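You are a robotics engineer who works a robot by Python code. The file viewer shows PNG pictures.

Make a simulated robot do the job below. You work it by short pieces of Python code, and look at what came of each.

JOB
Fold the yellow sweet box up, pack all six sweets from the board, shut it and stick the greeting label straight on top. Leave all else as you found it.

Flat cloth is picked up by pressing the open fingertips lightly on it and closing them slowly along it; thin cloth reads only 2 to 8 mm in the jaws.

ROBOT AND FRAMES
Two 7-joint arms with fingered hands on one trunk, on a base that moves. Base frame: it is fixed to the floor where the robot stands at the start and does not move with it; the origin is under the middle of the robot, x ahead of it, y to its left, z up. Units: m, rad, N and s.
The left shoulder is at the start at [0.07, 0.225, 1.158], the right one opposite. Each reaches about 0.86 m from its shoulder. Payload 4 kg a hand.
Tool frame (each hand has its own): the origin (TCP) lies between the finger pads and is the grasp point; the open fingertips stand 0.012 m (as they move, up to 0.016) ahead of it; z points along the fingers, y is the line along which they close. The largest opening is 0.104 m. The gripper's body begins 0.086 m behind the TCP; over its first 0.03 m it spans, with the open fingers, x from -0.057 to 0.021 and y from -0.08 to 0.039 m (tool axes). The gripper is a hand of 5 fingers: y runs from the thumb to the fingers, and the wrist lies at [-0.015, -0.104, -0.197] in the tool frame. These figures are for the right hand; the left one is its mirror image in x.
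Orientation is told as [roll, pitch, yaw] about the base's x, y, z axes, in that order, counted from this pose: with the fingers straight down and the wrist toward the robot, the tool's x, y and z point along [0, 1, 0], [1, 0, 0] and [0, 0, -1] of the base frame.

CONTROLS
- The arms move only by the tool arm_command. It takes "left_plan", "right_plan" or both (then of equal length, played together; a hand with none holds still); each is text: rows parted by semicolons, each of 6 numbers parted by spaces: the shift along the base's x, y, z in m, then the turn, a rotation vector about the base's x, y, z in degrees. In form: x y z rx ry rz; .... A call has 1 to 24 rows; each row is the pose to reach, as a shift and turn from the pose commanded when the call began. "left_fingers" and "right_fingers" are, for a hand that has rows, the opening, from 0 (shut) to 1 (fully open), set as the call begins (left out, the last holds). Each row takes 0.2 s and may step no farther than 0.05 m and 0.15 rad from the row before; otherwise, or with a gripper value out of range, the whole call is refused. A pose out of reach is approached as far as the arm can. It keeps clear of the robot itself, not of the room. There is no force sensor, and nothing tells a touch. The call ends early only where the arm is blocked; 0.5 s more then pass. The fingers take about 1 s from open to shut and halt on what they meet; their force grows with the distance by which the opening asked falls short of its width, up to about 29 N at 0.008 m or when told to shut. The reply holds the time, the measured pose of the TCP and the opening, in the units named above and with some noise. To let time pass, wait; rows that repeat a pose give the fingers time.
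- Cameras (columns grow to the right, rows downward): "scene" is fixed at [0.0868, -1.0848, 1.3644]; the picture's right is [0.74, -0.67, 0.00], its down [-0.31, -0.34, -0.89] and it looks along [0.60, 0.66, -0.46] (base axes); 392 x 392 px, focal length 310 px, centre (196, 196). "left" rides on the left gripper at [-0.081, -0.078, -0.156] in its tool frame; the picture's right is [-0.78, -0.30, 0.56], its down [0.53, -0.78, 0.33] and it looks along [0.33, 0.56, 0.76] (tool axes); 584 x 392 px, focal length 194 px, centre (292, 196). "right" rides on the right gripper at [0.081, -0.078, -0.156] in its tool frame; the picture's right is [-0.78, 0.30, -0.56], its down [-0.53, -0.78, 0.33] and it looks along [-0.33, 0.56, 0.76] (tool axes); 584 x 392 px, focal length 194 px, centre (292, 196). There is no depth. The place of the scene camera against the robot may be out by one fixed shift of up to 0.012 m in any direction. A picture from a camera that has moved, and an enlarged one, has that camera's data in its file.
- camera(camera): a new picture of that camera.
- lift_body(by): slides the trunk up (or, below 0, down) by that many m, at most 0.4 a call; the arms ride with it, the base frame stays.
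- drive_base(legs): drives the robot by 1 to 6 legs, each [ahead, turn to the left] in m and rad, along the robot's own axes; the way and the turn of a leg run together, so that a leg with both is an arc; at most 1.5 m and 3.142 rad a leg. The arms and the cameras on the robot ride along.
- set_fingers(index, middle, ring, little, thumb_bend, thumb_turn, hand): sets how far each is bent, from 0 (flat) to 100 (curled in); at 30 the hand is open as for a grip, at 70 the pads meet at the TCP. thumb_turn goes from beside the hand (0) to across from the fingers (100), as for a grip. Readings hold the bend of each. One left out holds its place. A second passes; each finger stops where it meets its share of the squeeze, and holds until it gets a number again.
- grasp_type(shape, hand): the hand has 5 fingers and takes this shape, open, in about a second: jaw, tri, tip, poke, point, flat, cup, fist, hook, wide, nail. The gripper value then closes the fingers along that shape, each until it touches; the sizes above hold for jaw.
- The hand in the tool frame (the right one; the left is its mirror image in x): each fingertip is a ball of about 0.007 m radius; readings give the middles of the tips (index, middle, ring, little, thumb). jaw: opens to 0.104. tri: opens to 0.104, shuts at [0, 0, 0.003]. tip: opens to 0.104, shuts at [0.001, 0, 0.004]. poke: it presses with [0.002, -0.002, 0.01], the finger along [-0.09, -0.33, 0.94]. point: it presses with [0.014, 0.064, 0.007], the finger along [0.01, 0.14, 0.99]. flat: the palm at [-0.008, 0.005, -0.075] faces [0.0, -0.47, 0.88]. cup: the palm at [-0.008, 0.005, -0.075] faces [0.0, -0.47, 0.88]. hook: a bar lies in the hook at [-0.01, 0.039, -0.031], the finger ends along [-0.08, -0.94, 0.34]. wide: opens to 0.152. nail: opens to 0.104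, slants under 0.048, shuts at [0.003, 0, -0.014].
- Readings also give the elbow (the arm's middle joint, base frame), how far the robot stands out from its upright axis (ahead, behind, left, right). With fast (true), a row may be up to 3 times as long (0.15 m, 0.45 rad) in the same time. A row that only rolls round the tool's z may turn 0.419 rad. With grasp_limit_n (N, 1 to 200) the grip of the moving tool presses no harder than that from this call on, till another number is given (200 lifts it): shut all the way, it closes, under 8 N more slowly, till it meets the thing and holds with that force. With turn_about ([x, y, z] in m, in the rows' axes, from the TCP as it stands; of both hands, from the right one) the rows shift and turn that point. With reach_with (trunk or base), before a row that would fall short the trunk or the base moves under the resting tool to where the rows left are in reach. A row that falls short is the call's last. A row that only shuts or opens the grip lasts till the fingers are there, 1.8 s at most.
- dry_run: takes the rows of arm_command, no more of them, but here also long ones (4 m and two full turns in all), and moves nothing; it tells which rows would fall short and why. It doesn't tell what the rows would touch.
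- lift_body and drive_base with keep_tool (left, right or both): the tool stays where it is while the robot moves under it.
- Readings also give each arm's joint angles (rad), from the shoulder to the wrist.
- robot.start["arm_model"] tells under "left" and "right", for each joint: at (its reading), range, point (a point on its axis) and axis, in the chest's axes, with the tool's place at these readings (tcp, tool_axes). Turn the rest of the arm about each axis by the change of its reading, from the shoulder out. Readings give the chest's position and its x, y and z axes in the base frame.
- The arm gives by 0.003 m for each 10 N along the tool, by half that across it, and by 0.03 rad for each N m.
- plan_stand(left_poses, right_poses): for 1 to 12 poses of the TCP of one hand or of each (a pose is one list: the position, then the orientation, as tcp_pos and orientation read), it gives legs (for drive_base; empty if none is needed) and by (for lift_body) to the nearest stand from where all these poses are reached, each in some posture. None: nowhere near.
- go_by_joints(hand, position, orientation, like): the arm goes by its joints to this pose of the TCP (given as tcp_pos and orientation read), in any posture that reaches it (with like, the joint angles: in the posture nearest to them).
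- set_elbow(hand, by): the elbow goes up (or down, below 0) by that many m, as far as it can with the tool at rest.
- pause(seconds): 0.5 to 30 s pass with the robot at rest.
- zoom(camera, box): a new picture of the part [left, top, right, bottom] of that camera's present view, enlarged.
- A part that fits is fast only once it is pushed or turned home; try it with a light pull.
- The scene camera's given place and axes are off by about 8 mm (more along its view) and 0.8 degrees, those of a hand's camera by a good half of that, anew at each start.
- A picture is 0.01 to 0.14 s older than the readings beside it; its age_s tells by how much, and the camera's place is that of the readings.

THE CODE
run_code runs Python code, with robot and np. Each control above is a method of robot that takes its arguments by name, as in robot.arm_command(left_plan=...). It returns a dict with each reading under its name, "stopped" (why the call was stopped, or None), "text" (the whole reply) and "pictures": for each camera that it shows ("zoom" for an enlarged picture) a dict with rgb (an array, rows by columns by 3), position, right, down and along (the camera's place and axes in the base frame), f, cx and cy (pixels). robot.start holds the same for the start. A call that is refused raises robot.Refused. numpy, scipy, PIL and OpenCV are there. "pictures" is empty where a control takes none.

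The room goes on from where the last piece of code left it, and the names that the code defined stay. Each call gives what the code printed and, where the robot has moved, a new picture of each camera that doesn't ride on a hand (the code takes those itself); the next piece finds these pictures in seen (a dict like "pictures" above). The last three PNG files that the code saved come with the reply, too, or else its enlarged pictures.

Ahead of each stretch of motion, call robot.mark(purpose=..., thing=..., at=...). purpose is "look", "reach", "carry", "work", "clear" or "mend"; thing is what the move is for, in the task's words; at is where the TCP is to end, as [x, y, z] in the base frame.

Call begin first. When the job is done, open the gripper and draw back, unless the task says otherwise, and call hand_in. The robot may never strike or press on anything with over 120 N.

Request:
begin()

```text
The code runs in /workdir/runs/start0.
clock: 0.0
left_tcp_pos: [0.5144, 0.435, 1.0918]
left_orientation: [0.0, 0.0, 0.002]
left_gripper_width: 0.1035
left_shape: jaw
left_bend: [30.0, 30.0, 30.0, 30.0, 30.0, 97.0]
left_fingertips: [[-0.0062, 0.0573, 0.0031], [0.0107, 0.0596, 0.0035], [0.0282, 0.0599, -0.0003], [0.0437, 0.057, -0.0191], [-0.0002, -0.0597, 0.002]]
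left_joint angles: [0.981, 1.262, -0.412, 1.801, 1.274, -1.581, 0.344]
left_elbow: [0.1695, 0.5375, 1.1131]
right_tcp_pos: [0.258, -0.5576, 0.9873]
right_orientation: [0.001, -0.002, -0.001]
right_gripper_width: 0.1035
right_shape: jaw
right_bend: [30.0, 30.0, 30.0, 30.0, 30.0, 97.0]
right_fingertips: [[0.0052, 0.0573, 0.0035], [-0.0108, 0.06, 0.004], [-0.0279, 0.0584, 0.0], [-0.0432, 0.0568, -0.0188], [0.0004, -0.0601, 0.0024]]
right_joint angles: [-0.738, 0.794, 1.422, 2.084, 1.45, -1.621, -0.258]
right_elbow: [-0.0745, -0.4756, 0.9952]
trunk travel left (down, up): [-0.653, 0.287]
robot x, y, heading: [-0.0022, 0.0016, 0.001]
stands out: [0.591, 0.27, 0.609, 0.62]
chest position: [-0.0001, -0.0001, 1.1576]
chest axes: [[1.0, 0.0, -0.0001], [0.0, 1.0, 0.0], [0.0001, 0.0, 1.0]]
at 0 s; pictures: scene
```

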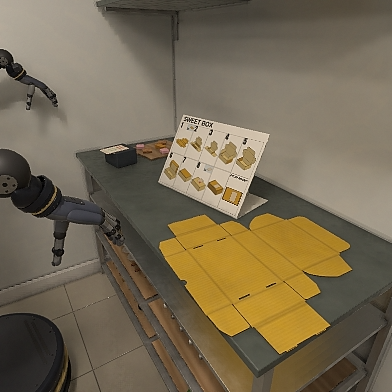

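```python
from PIL import Image
import json
def save(p,name,scale=1):
    im=Image.fromarray(np.asarray(p['rgb']).astype(np.uint8))
    if scale!=1: im=im.resize((int(im.width*scale),int(im.height*scale)),Image.LANCZOS)
    im.save(name)
print(robot.start.keys())
print(robot.start['arm_model'])
r=robot.zoom(camera='scene',box=[155,105,275,225]); print(r['text']); z1=r['pictures']['zoom']; save(z1,'a.png',2)
print({k:v for k,v in z1.items() if k!='rgb'}, z1['rgb'].shape)
r=robot.zoom(camera='scene',box=[90,110,190,210]); z2=r['pictures']['zoom']; save(z2,'b.png',2)
r=robot.zoom(camera='scene',box=[150,170,360,380]); z3=r['pictures']['zoom']; save(z3,'c.png',2)
```

```text
dict_keys(['stopped', 'text', 'clock', 'left_tcp_pos', 'left_orientation', 'left_gripper_width', 'left_shape', 'left_bend', 'left_fingertips', 'left_joint angles', 'left_elbow', 'right_tcp_pos', 'right_orientation', 'right_gripper_width', 'right_shape', 'right_bend', 'right_fingertips', 'right_joint angles', 'right_elbow', 'trunk travel left (down, up)', 'robot x, y, heading', 'stands out', 'chest position', 'chest axes', 'pictures', 'arm_model'])
{'left': {'at': [0.98175, 1.26152, -0.41103, 1.80153, 1.27357, -1.58074, 0.34313], 'range': [[-1.15192, 2.96706], [-0.40143, 2.56563], [-2.56563, 2.56563], [0.03491, 2.51327], [-2.86234, 2.86234], [-2.00713, 2.00713], [-3.00197, 3.00197]], 'point': [[0.0699, 0.155, 0.0001], [0.0699, 0.225, 0.0001], [0.0949, 0.3193, -0.0167], [0.1699, 0.5369, -0.0447], [0.2526, 0.5215, 0.0115], [0.4099, 0.4507, 0.1327], [0.443, 0.4507, 0.0888]], 'axis': [[0.0, -1.0, 0.0], [0.5555, 0.0, 0.8315], [-0.2531, -0.9526, 0.1691], [0.5041, -0.279, -0.8173], [-0.746, 0.3363, -0.5748], [-0.2685, -0.9418, -0.2024], [-0.6019, 0.0, 0.7985]], 'slides': [False, False, False, False, False, False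, False], 'tcp': [0.5144, 0.4357, -0.0645], 'tool_axes': [[-0.0001, 1.0, 0.0], [1.0, 0.0001, 0.0001], [0.0001, 0.0, -1.0]]}, 'right': {'at': [-0.73827, 0.79395, 1.42244, 2.08305, 1.44985, -1.62211, -0.25813], 'range': [[-1.15192, 2.96706], [-0.40143, 2.56563], [-2.56563, 2.56563], [0.03491, 2.51327], [-2.86234, 2.86234], [-2.00713, 2.00713], [-3.00197, 3.00197]], 'point': [[0.0699, -0.155, 0.0001], [0.0699, -0.225, 0.0001], [0.0232, -0.2956, -0.0513], [-0.0741, -0.4742, -0.1626], [-0.0032, -0.5187, -0.1058], [0.1529, -0.5724, 0.0254], [0.186, -0.5724, -0.0186]], 'axis': [[0.0, -1.0, 0.0], [-0.7397, 0.0, 0.673], [-0.4718, -0.7131, -0.5186], [-0.6606, -0.1037, 0.7436], [0.7403, -0.2548, 0.6221], [-0.2037, -0.9669, -0.1536], [0.6019, 0.0, -0.7986]], 'slides': [False, False, False, False, False, False, False], 'tcp': [0.2573, -0.5574, -0.1719], 'tool_axes': [[-0.0001, 1.0, 0.0], [1.0, 0.0001, 0.0001], [0.0001, 0.0, -1.0]]}}
3.27 times; it has an f, cx and cy of its own
{'position': array([ 0.0868, -1.0848,  1.3644]), 'right': array([ 0.7403, -0.6723,  0.    ]), 'down': array([-0.3067, -0.3377, -0.8899]), 'along': array([ 0.5983,  0.6587, -0.4562]), 'f': 1012.6, 'cx': 133.9, 'cy': 297.3, 'age_s': 0.049} (392, 392, 3)
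at 0 s; pictures: a.png, b.png, c.png
```

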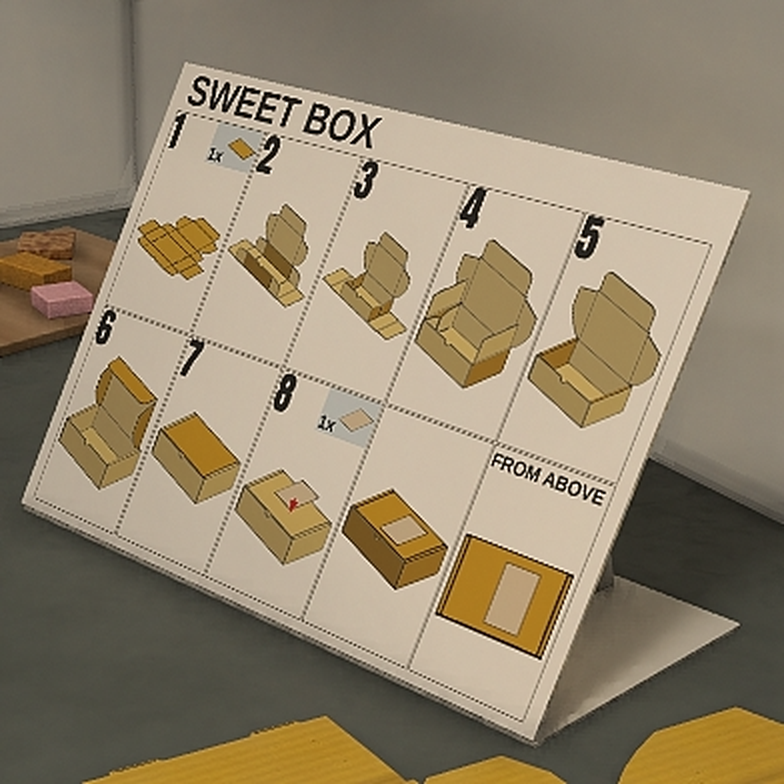

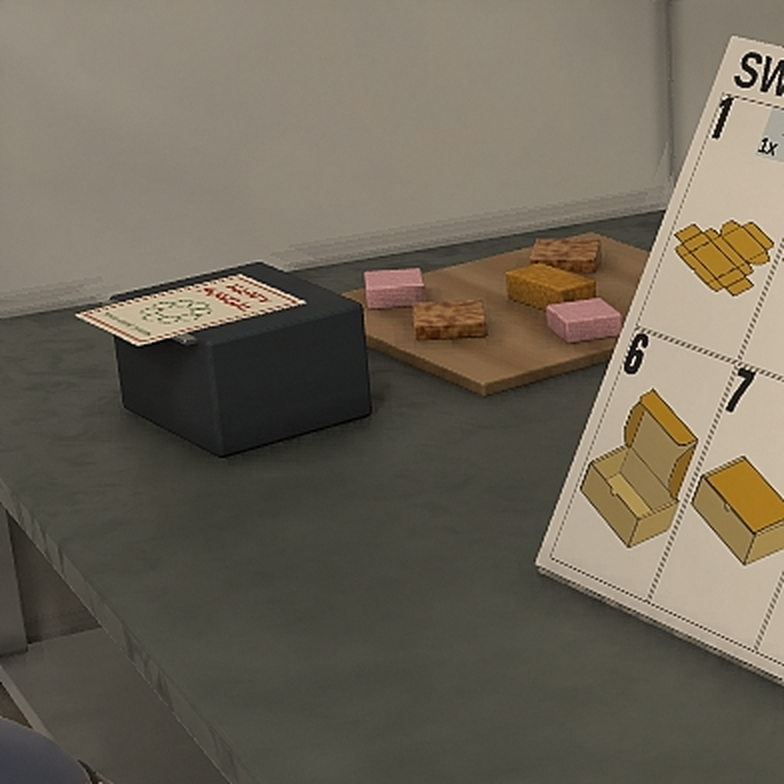

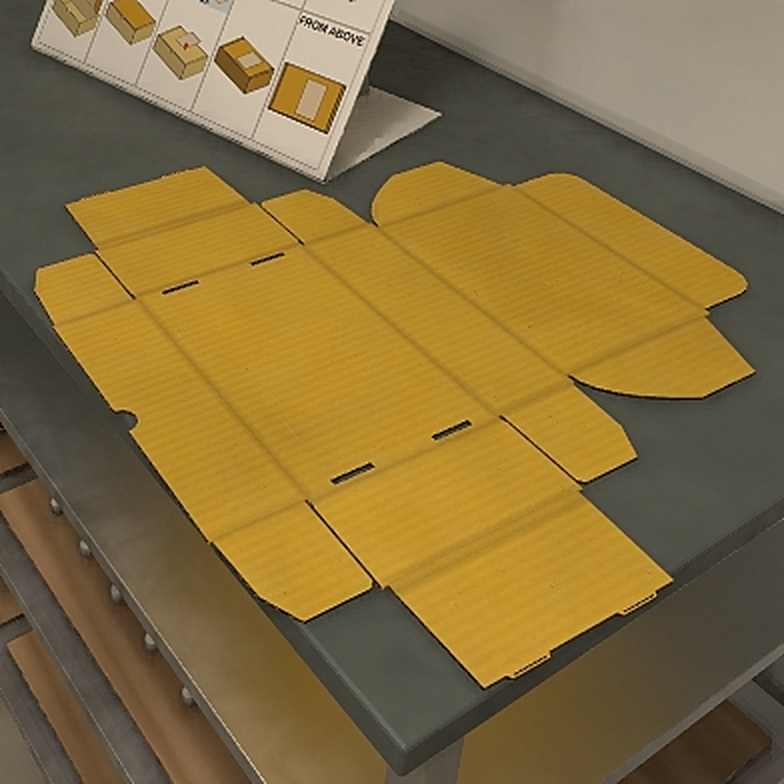

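```python
def zs(box,cam='scene'):
    return robot.zoom(camera=cam,box=box)['pictures']['zoom']
ims=[]
for box in [[172,120,212,160],[198,128,238,168],[220,133,260,173],[158,150,198,190],[185,158,225,198],[210,170,250,210]]:
    ims.append(np.asarray(zs(box)['rgb']))
im=np.vstack([np.hstack(ims[:3]),np.hstack(ims[3:])]).astype(np.uint8)
Image.fromarray(im).resize((1764,1176),Image.LANCZOS).save('a.png')
pl=robot.camera(camera='left')['pictures']['left']; pr=robot.camera(camera='right')['pictures']['right']
save(pl,'b.png',2); save(pr,'c.png',2)
print({k:v for k,v in pl.items() if k!='rgb'});print({k:v for k,v in pr.items() if k!='rgb'})
```

```text
{'position': array([0.4373, 0.3542, 1.2477]), 'right': array([-0.2966, -0.7768, -0.5554]), 'down': array([-0.7774,  0.5343, -0.332 ]), 'along': array([ 0.5547,  0.3333, -0.7624]), 'f': 194.1, 'cx': 292.0, 'cy': 196.0, 'age_s': 0.027}
{'position': array([ 0.1806, -0.4754,  1.1415]), 'right': array([ 0.2952, -0.7771,  0.5559]), 'down': array([-0.7773, -0.5336, -0.3332]), 'along': array([ 0.5555, -0.3337, -0.7616]), 'f': 194.1, 'cx': 292.0, 'cy': 196.0, 'age_s': 0.047}
at 0 s; pictures: a.png, b.png, c.png
```

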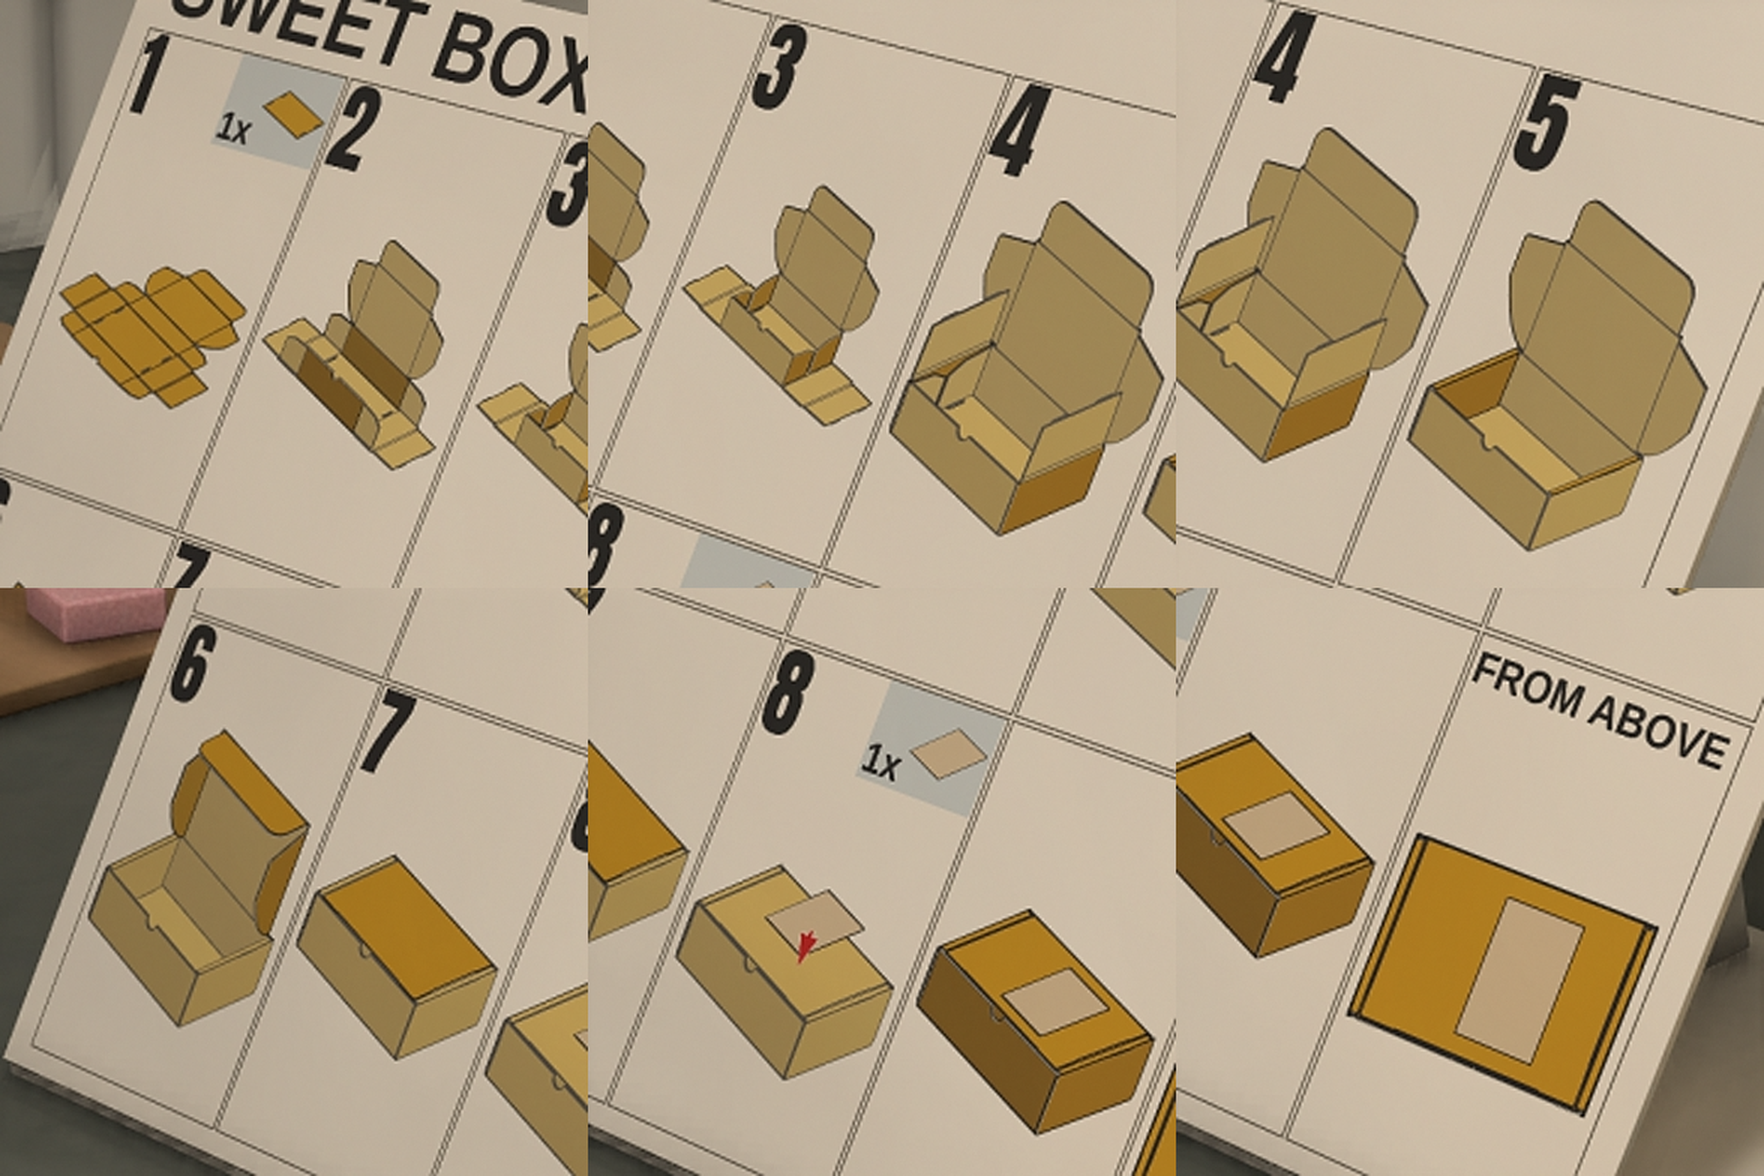

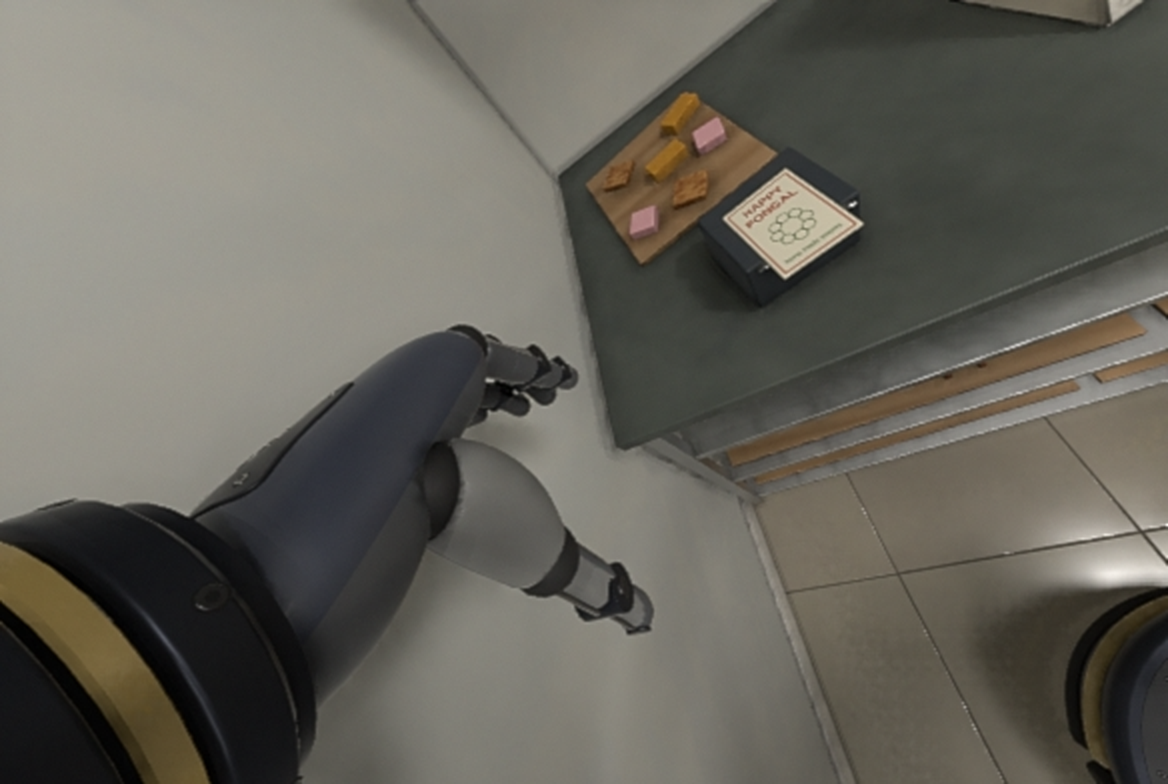

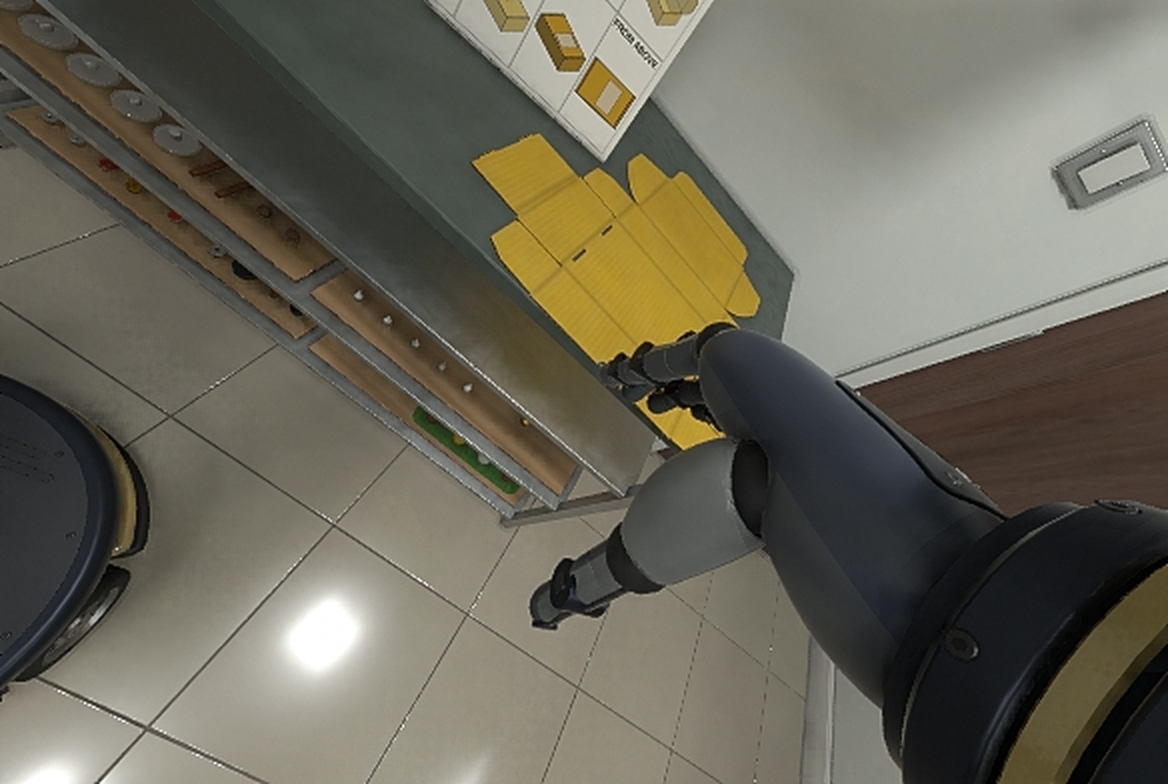

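```python
from scipy.spatial.transform import Rotation as Rot
import cv2
def ray(p,u,v):
    d=np.array(p['along'])+np.array(p['right'])*(u-p['cx'])/p['f']+np.array(p['down'])*(v-p['cy'])/p['f']
    return np.array(p['position']),d/np.linalg.norm(d)
def onz(p,u,v,z):
    o,d=ray(p,u,v); return o+d*(z-o[2])/d[2]
def proj(p,X):
    X=np.asarray(X,float)-np.array(p['position'])
    w=X@np.array(p['along'])
    return np.stack([p['cx']+p['f']*(X@np.array(p['right']))/w,p['cy']+p['f']*(X@np.array(p['down']))/w],-1)
def tri(*obs):
    A=np.zeros((3,3));b=np.zeros(3);rs=[]
    for p,u,v in obs:
        o,d=ray(p,u,v);M=np.eye(3)-np.outer(d,d);A+=M;b+=M@o;rs.append((o,M))
    X=np.linalg.solve(A,b)
    return X,[np.linalg.norm(M@(X-o)) for o,M in rs]
zr=zs([225,50,390,235],'right'); print(zr['rgb'].shape, zr['f'],zr['cx'],zr['cy']); save(zr,'a.png',3)
zc=zs([150,170,360,380]); save(zc,'b.png',3)
zl=zs([280,30,450,160],'left'); print(zl['rgb'].shape); save(zl,'c.png',2)
```

```text
(392, 584, 3) 411.3 259.2 309.4
(392, 584, 3)
at 0 s; pictures: a.png, b.png, c.png
```

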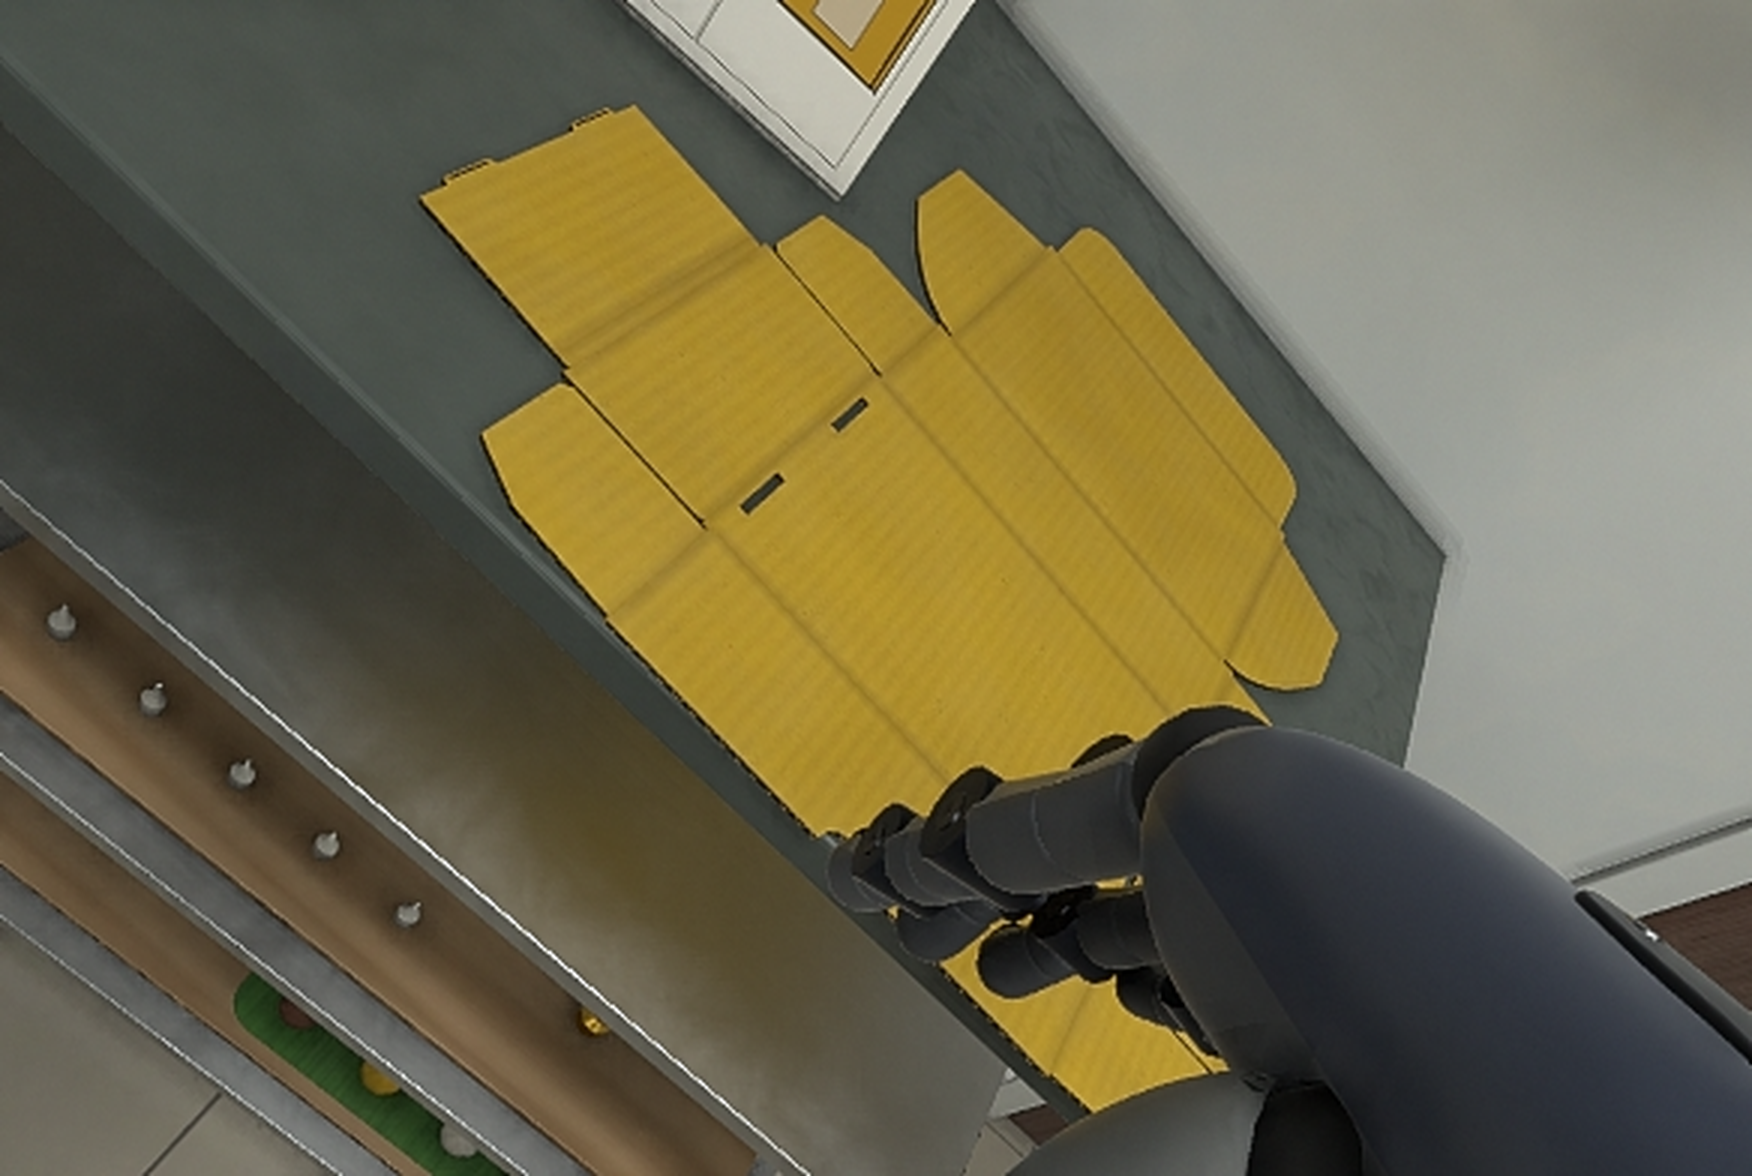

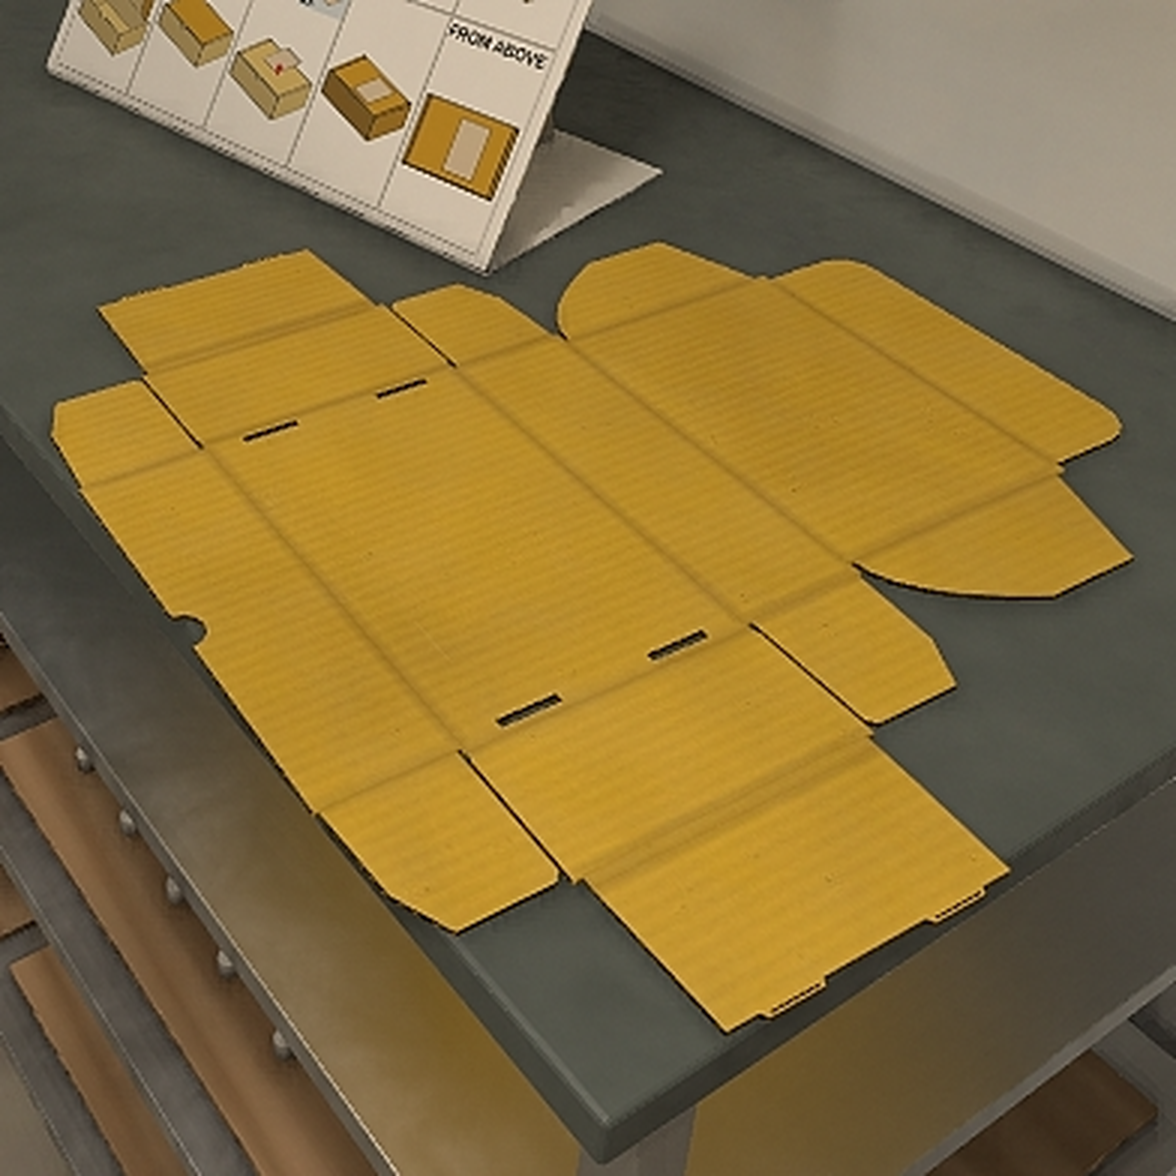

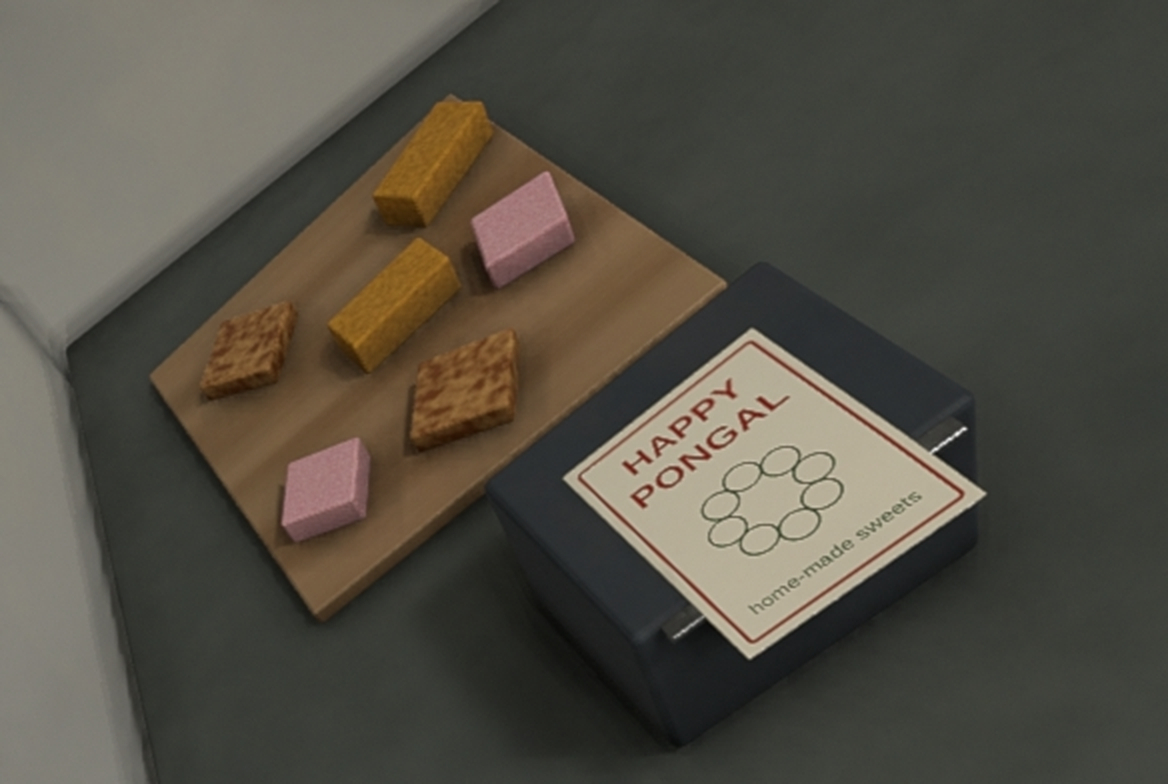

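```python
np.set_printoptions(precision=4,suppress=True,linewidth=160)
m={'inL_f':((420,198),(98,307)),'inL_b':((636,105),(306,250)),'baseFL':((706,527),(203,447)),'baseBL':((881,376),(456,366)),
'earFL':((482,436),(56,404)),'slot1':((762,494),(271,431)),'slot2':((850,414),(401,388)),'lidflapL':((960,170),(660,242)),'lidflapR':((1338,636),(1133,557)),
'lidR':((1226,661),(855,565)),'lidL':((950,335),(568,340)),'earBL':((823,215),(462,285)),'card':((840,198),(487,272)),'lidRf':((1284,535),(1062,468))}
for k,(a,b) in m.items():
    X,e=tri((zr,a[0]/3,a[1]/3),(zc,b[0]/3,b[1]/3)); print(k,X,np.round(e,4))
print('left')
m2={'labTL':((563,478),(247,276)),'labTR':((752,328),(306,302)),'labBR':((986,493),(137,346)),'labBL':((750,659),(75,315)),'boardR':((727,284),(486,383))}
for k,(a,b) in m2.items():
    X,e=tri((zl,a[0]/2,a[1]/2),(z2,b[0]/2,b[1]/2)); print(k,X,np.round(e,4))
```

```text
inL_f [ 0.5983 -0.3823  0.8152] [0.0003 0.0003]
inL_b [ 0.7349 -0.4165  0.8173] [0.0025 0.0025]
baseFL [ 0.5531 -0.5296  0.8186] [0.0001 0.0001]
baseBL [ 0.7063 -0.5666  0.8189] [0.0017 0.0017]
earFL [ 0.5196 -0.4475  0.8174] [0.0006 0.0006]
slot1 [ 0.5887 -0.5428  0.8188] [0.0005 0.0005]
slot2 [ 0.668  -0.5611  0.8191] [0.0014 0.0014]
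lidflapL [ 0.9063 -0.5578  0.8179] [0.0035 0.0035]
lidflapR [ 0.8221 -0.8885  0.8223] [0.003 0.003]
lidR [ 0.7219 -0.803   0.8208] [0.0029 0.0029]
lidL [ 0.7752 -0.59    0.8178] [0.0025 0.0025]
earBL [ 0.7775 -0.5078  0.8161] [0.0027 0.0027]
card [ 0.797  -0.5103  0.818 ] [0.0024 0.0024]
lidRf [ 0.8648 -0.8343  0.8216] [0.0034 0.0034]
left
labTL [0.8085 0.2688 0.8794] [0.0077 0.0077]
labTR [0.8058 0.1913 0.8829] [0.0064 0.0064]
labBR [0.6886 0.1875 0.8836] [0.0072 0.0072]
labBL [0.6878 0.2655 0.8825] [0.0082 0.0082]
boardR [0.9066 0.1531 0.8144] [0.0079 0.0079]
at 0 s; pictures: none, as the robot has not moved
```

```python
def topview(p,z,x0,x1,y0,y1,res=0.0005,grid=0.05):
    # up = +x, left = +y
    xs=np.arange(x1,x0,-res); ys=np.arange(y1,y0,-res)
    Xg,Yg=np.meshgrid(xs,ys,indexing='ij')
    uv=proj(p,np.stack([Xg,Yg,np.full_like(Xg,z)],-1)).astype(np.float32)
    im=cv2.remap(np.asarray(p['rgb']).astype(np.uint8),uv[...,0]-0.5,uv[...,1]-0.5,cv2.INTER_CUBIC)
    if grid:
        for x in np.arange(np.ceil(x0/grid)*grid,x1,grid):
            r=int((x1-x)/res); cv2.line(im,(0,r),(im.shape[1],r),(0,200,255),1); cv2.putText(im,'%.2f'%x,(2,r-2),0,0.45,(255,255,255),1)
        for y in np.arange(np.ceil(y0/grid)*grid,y1,grid):
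            c=int((y1-y)/res); cv2.line(im,(c,0),(c,im.shape[0]),(0,200,255),1); cv2.putText(im,'%.2f'%y,(c+2,12),0,0.45,(255,255,255),1)
    return im
Image.fromarray(topview(zc,0.818,0.35,1.05,-1.05,-0.3)).save('a.png')
pts={'inL_f':(98,307),'inL_b':(306,250),'baseFL':(203,447),'baseBL':(456,366),'baseFR':(461,751),'baseBR':(752,625),'frontL':(80,488),'frontR':(317,813),'earFRtip':(458,930),'earFRin':(560,876),'earFRch':(385,893),
'outR_f':(574,882),'outR_b':(874,733),'inR_f':(728,1031),'inR_b':(1010,872),'lidR':(855,565),'lidL':(568,340),'lidRf':(1062,468),'lidLf':(772,279),'flapR':(1133,557),'flapR2':(1055,596),'flapL':(660,242),'tuckR':(1122,425),'tuckL':(860,262),'slot3a':(498,722),'slot3b':(560,699),'slot4a':(651,657),'slot4b':(705,635),'tablecorner':(603,1122),'tab1a':(768,1018),'tab1b':(825,985),'earBR':(878,722),'earBRtip':(956,686),'earBRch':(930,637),'backR':(862,577),'notch':(190,630),'card':(487,272),'cardL':(47,72),'cardB':(662,171),'tableE':(1176,748),'tableF':(0,400)}
P={k:onz(zc,u/3,v/3,0.818) for k,(u,v) in pts.items()}
C=(P['baseFL']+P['baseBL']+P['baseFR']+P['baseBR'])/4
ey=(P['baseFL']+P['baseBL']-P['baseFR']-P['baseBR']); ey/=np.linalg.norm(ey); ex=np.array([ey[1],-ey[0],0])
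print(C,ex,np.degrees(np.arctan2(ex[1],ex[0])))
for k in P: print(k,P[k][:2],np.array([(P[k]-C)@ex,(P[k]-C)@ey]))
```

```text
[ 0.6019 -0.6614  0.818 ] [ 0.9722 -0.2341  0.    ] -13.539694632536472
inL_f [ 0.5953 -0.3862] [-0.0708  0.266 ]
inL_b [ 0.7304 -0.4206] [0.0685 0.2642]
baseFL [ 0.5535 -0.529 ] [-0.0781  0.1173]
baseBL [ 0.7049 -0.5674] [0.0781 0.1155]
baseFR [ 0.4988 -0.7554] [-0.0783 -0.1155]
baseBR [ 0.6506 -0.7937] [ 0.0783 -0.1173]
frontL [ 0.4864 -0.5132] [-0.1471  0.117 ]
frontR [ 0.4328 -0.7386] [-0.1463 -0.1146]
earFRtip [ 0.4338 -0.812 ] [-0.1282 -0.1858]
earFRin [ 0.4802 -0.822 ] [-0.0807 -0.1847]
earFRch [ 0.4256 -0.7828] [-0.143  -0.1593]
outR_f [ 0.482  -0.8273] [-0.0778 -0.1894]
outR_b [ 0.6332 -0.8643] [ 0.0778 -0.1899]
inR_f [ 0.4725 -0.9021] [-0.0695 -0.2644]
inR_b [ 0.6082 -0.9358] [ 0.0703 -0.2653]
lidR [ 0.7208 -0.8034] [ 0.1488 -0.1102]
lidL [ 0.7712 -0.5927] [0.1484 0.1064]
lidRf [ 0.8642 -0.8347] [ 0.2956 -0.1071]
lidLf [ 0.9138 -0.6333] [0.2966 0.1003]
flapR [ 0.823  -0.8885] [ 0.2681 -0.1691]
flapR2 [ 0.7696 -0.8763] [ 0.2133 -0.1696]
flapL [ 0.9003 -0.5617] [0.2667 0.1668]
tuckR [ 0.9231 -0.8391] [ 0.3538 -0.0976]
tuckL [ 0.9707 -0.6583] [0.3578 0.0894]
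slot3a [ 0.5221 -0.7552] [-0.0556 -0.1099]
slot3b [ 0.5516 -0.7644] [-0.0249 -0.1119]
slot4a [ 0.6007 -0.7754] [ 0.0254 -0.1111]
slot4b [ 0.6297 -0.7833] [ 0.0555 -0.112 ]
tablecorner [ 0.414  -0.8935] [-0.1283 -0.2696]
tab1a [ 0.487  -0.9086] [-0.0539 -0.2673]
tab1b [ 0.5132 -0.9149] [-0.0269 -0.2672]
earBR [ 0.6399 -0.8622] [ 0.0839 -0.1863]
earBRtip [ 0.6834 -0.8739] [ 0.1289 -0.1875]
earBRch [ 0.7026 -0.8513] [ 0.1424 -0.161 ]
backR [ 0.7158 -0.81  ] [ 0.1455 -0.1178]
notch [ 0.462  -0.6268] [-0.1442  0.0009]
card [ 0.7933 -0.513 ] [0.1513 0.1891]
cardL [ 0.7676 -0.0996] [0.0295 0.5849]
cardB [ 0.979  -0.5059] [0.3301 0.2394]
tableE [ 0.7178 -0.9521] [ 0.1807 -0.2555]
tableF [ 0.4998 -0.4245] [-0.1548  0.2064]
at 0 s; pictures: a.png
```

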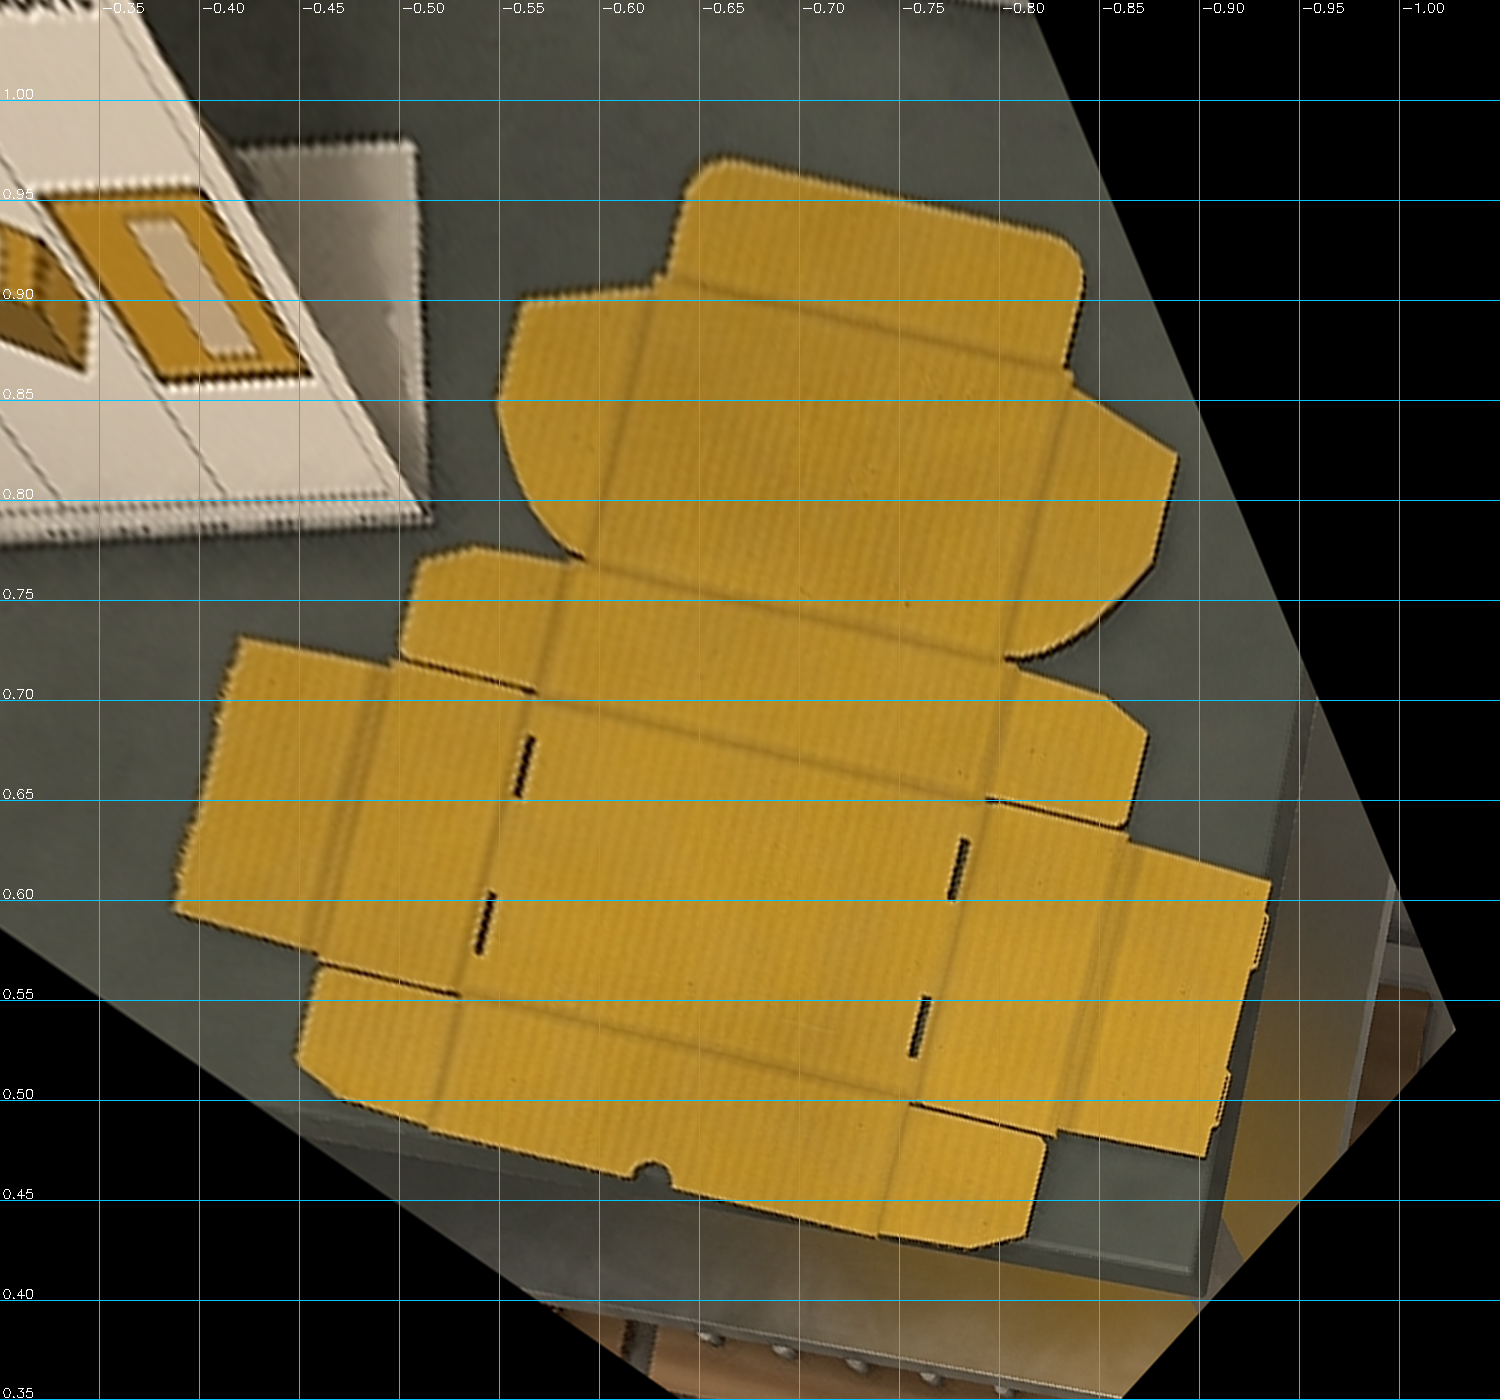

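```python
def mosaic(boxes,name,cam='scene',cols=2,scale=2):
    ps=[zs(b,cam) for b in boxes]
    ims=[np.asarray(p['rgb']) for p in ps]
    rows=[np.hstack(ims[i:i+cols]) for i in range(0,len(ims),cols)]
    im=Image.fromarray(np.vstack(rows).astype(np.uint8)); im.resize((int(im.width*scale),int(im.height*scale)),Image.LANCZOS).save(name)
    return ps
ps1=mosaic([[195,285,260,350],[270,305,335,370],[150,205,215,270],[295,225,360,290]],'a.png')
ps2=mosaic([[165,250,230,315],[215,190,280,255],[230,320,295,385],[225,270,290,335]],'b.png')
```

```text
at 0 s; pictures: a.png, b.png
```

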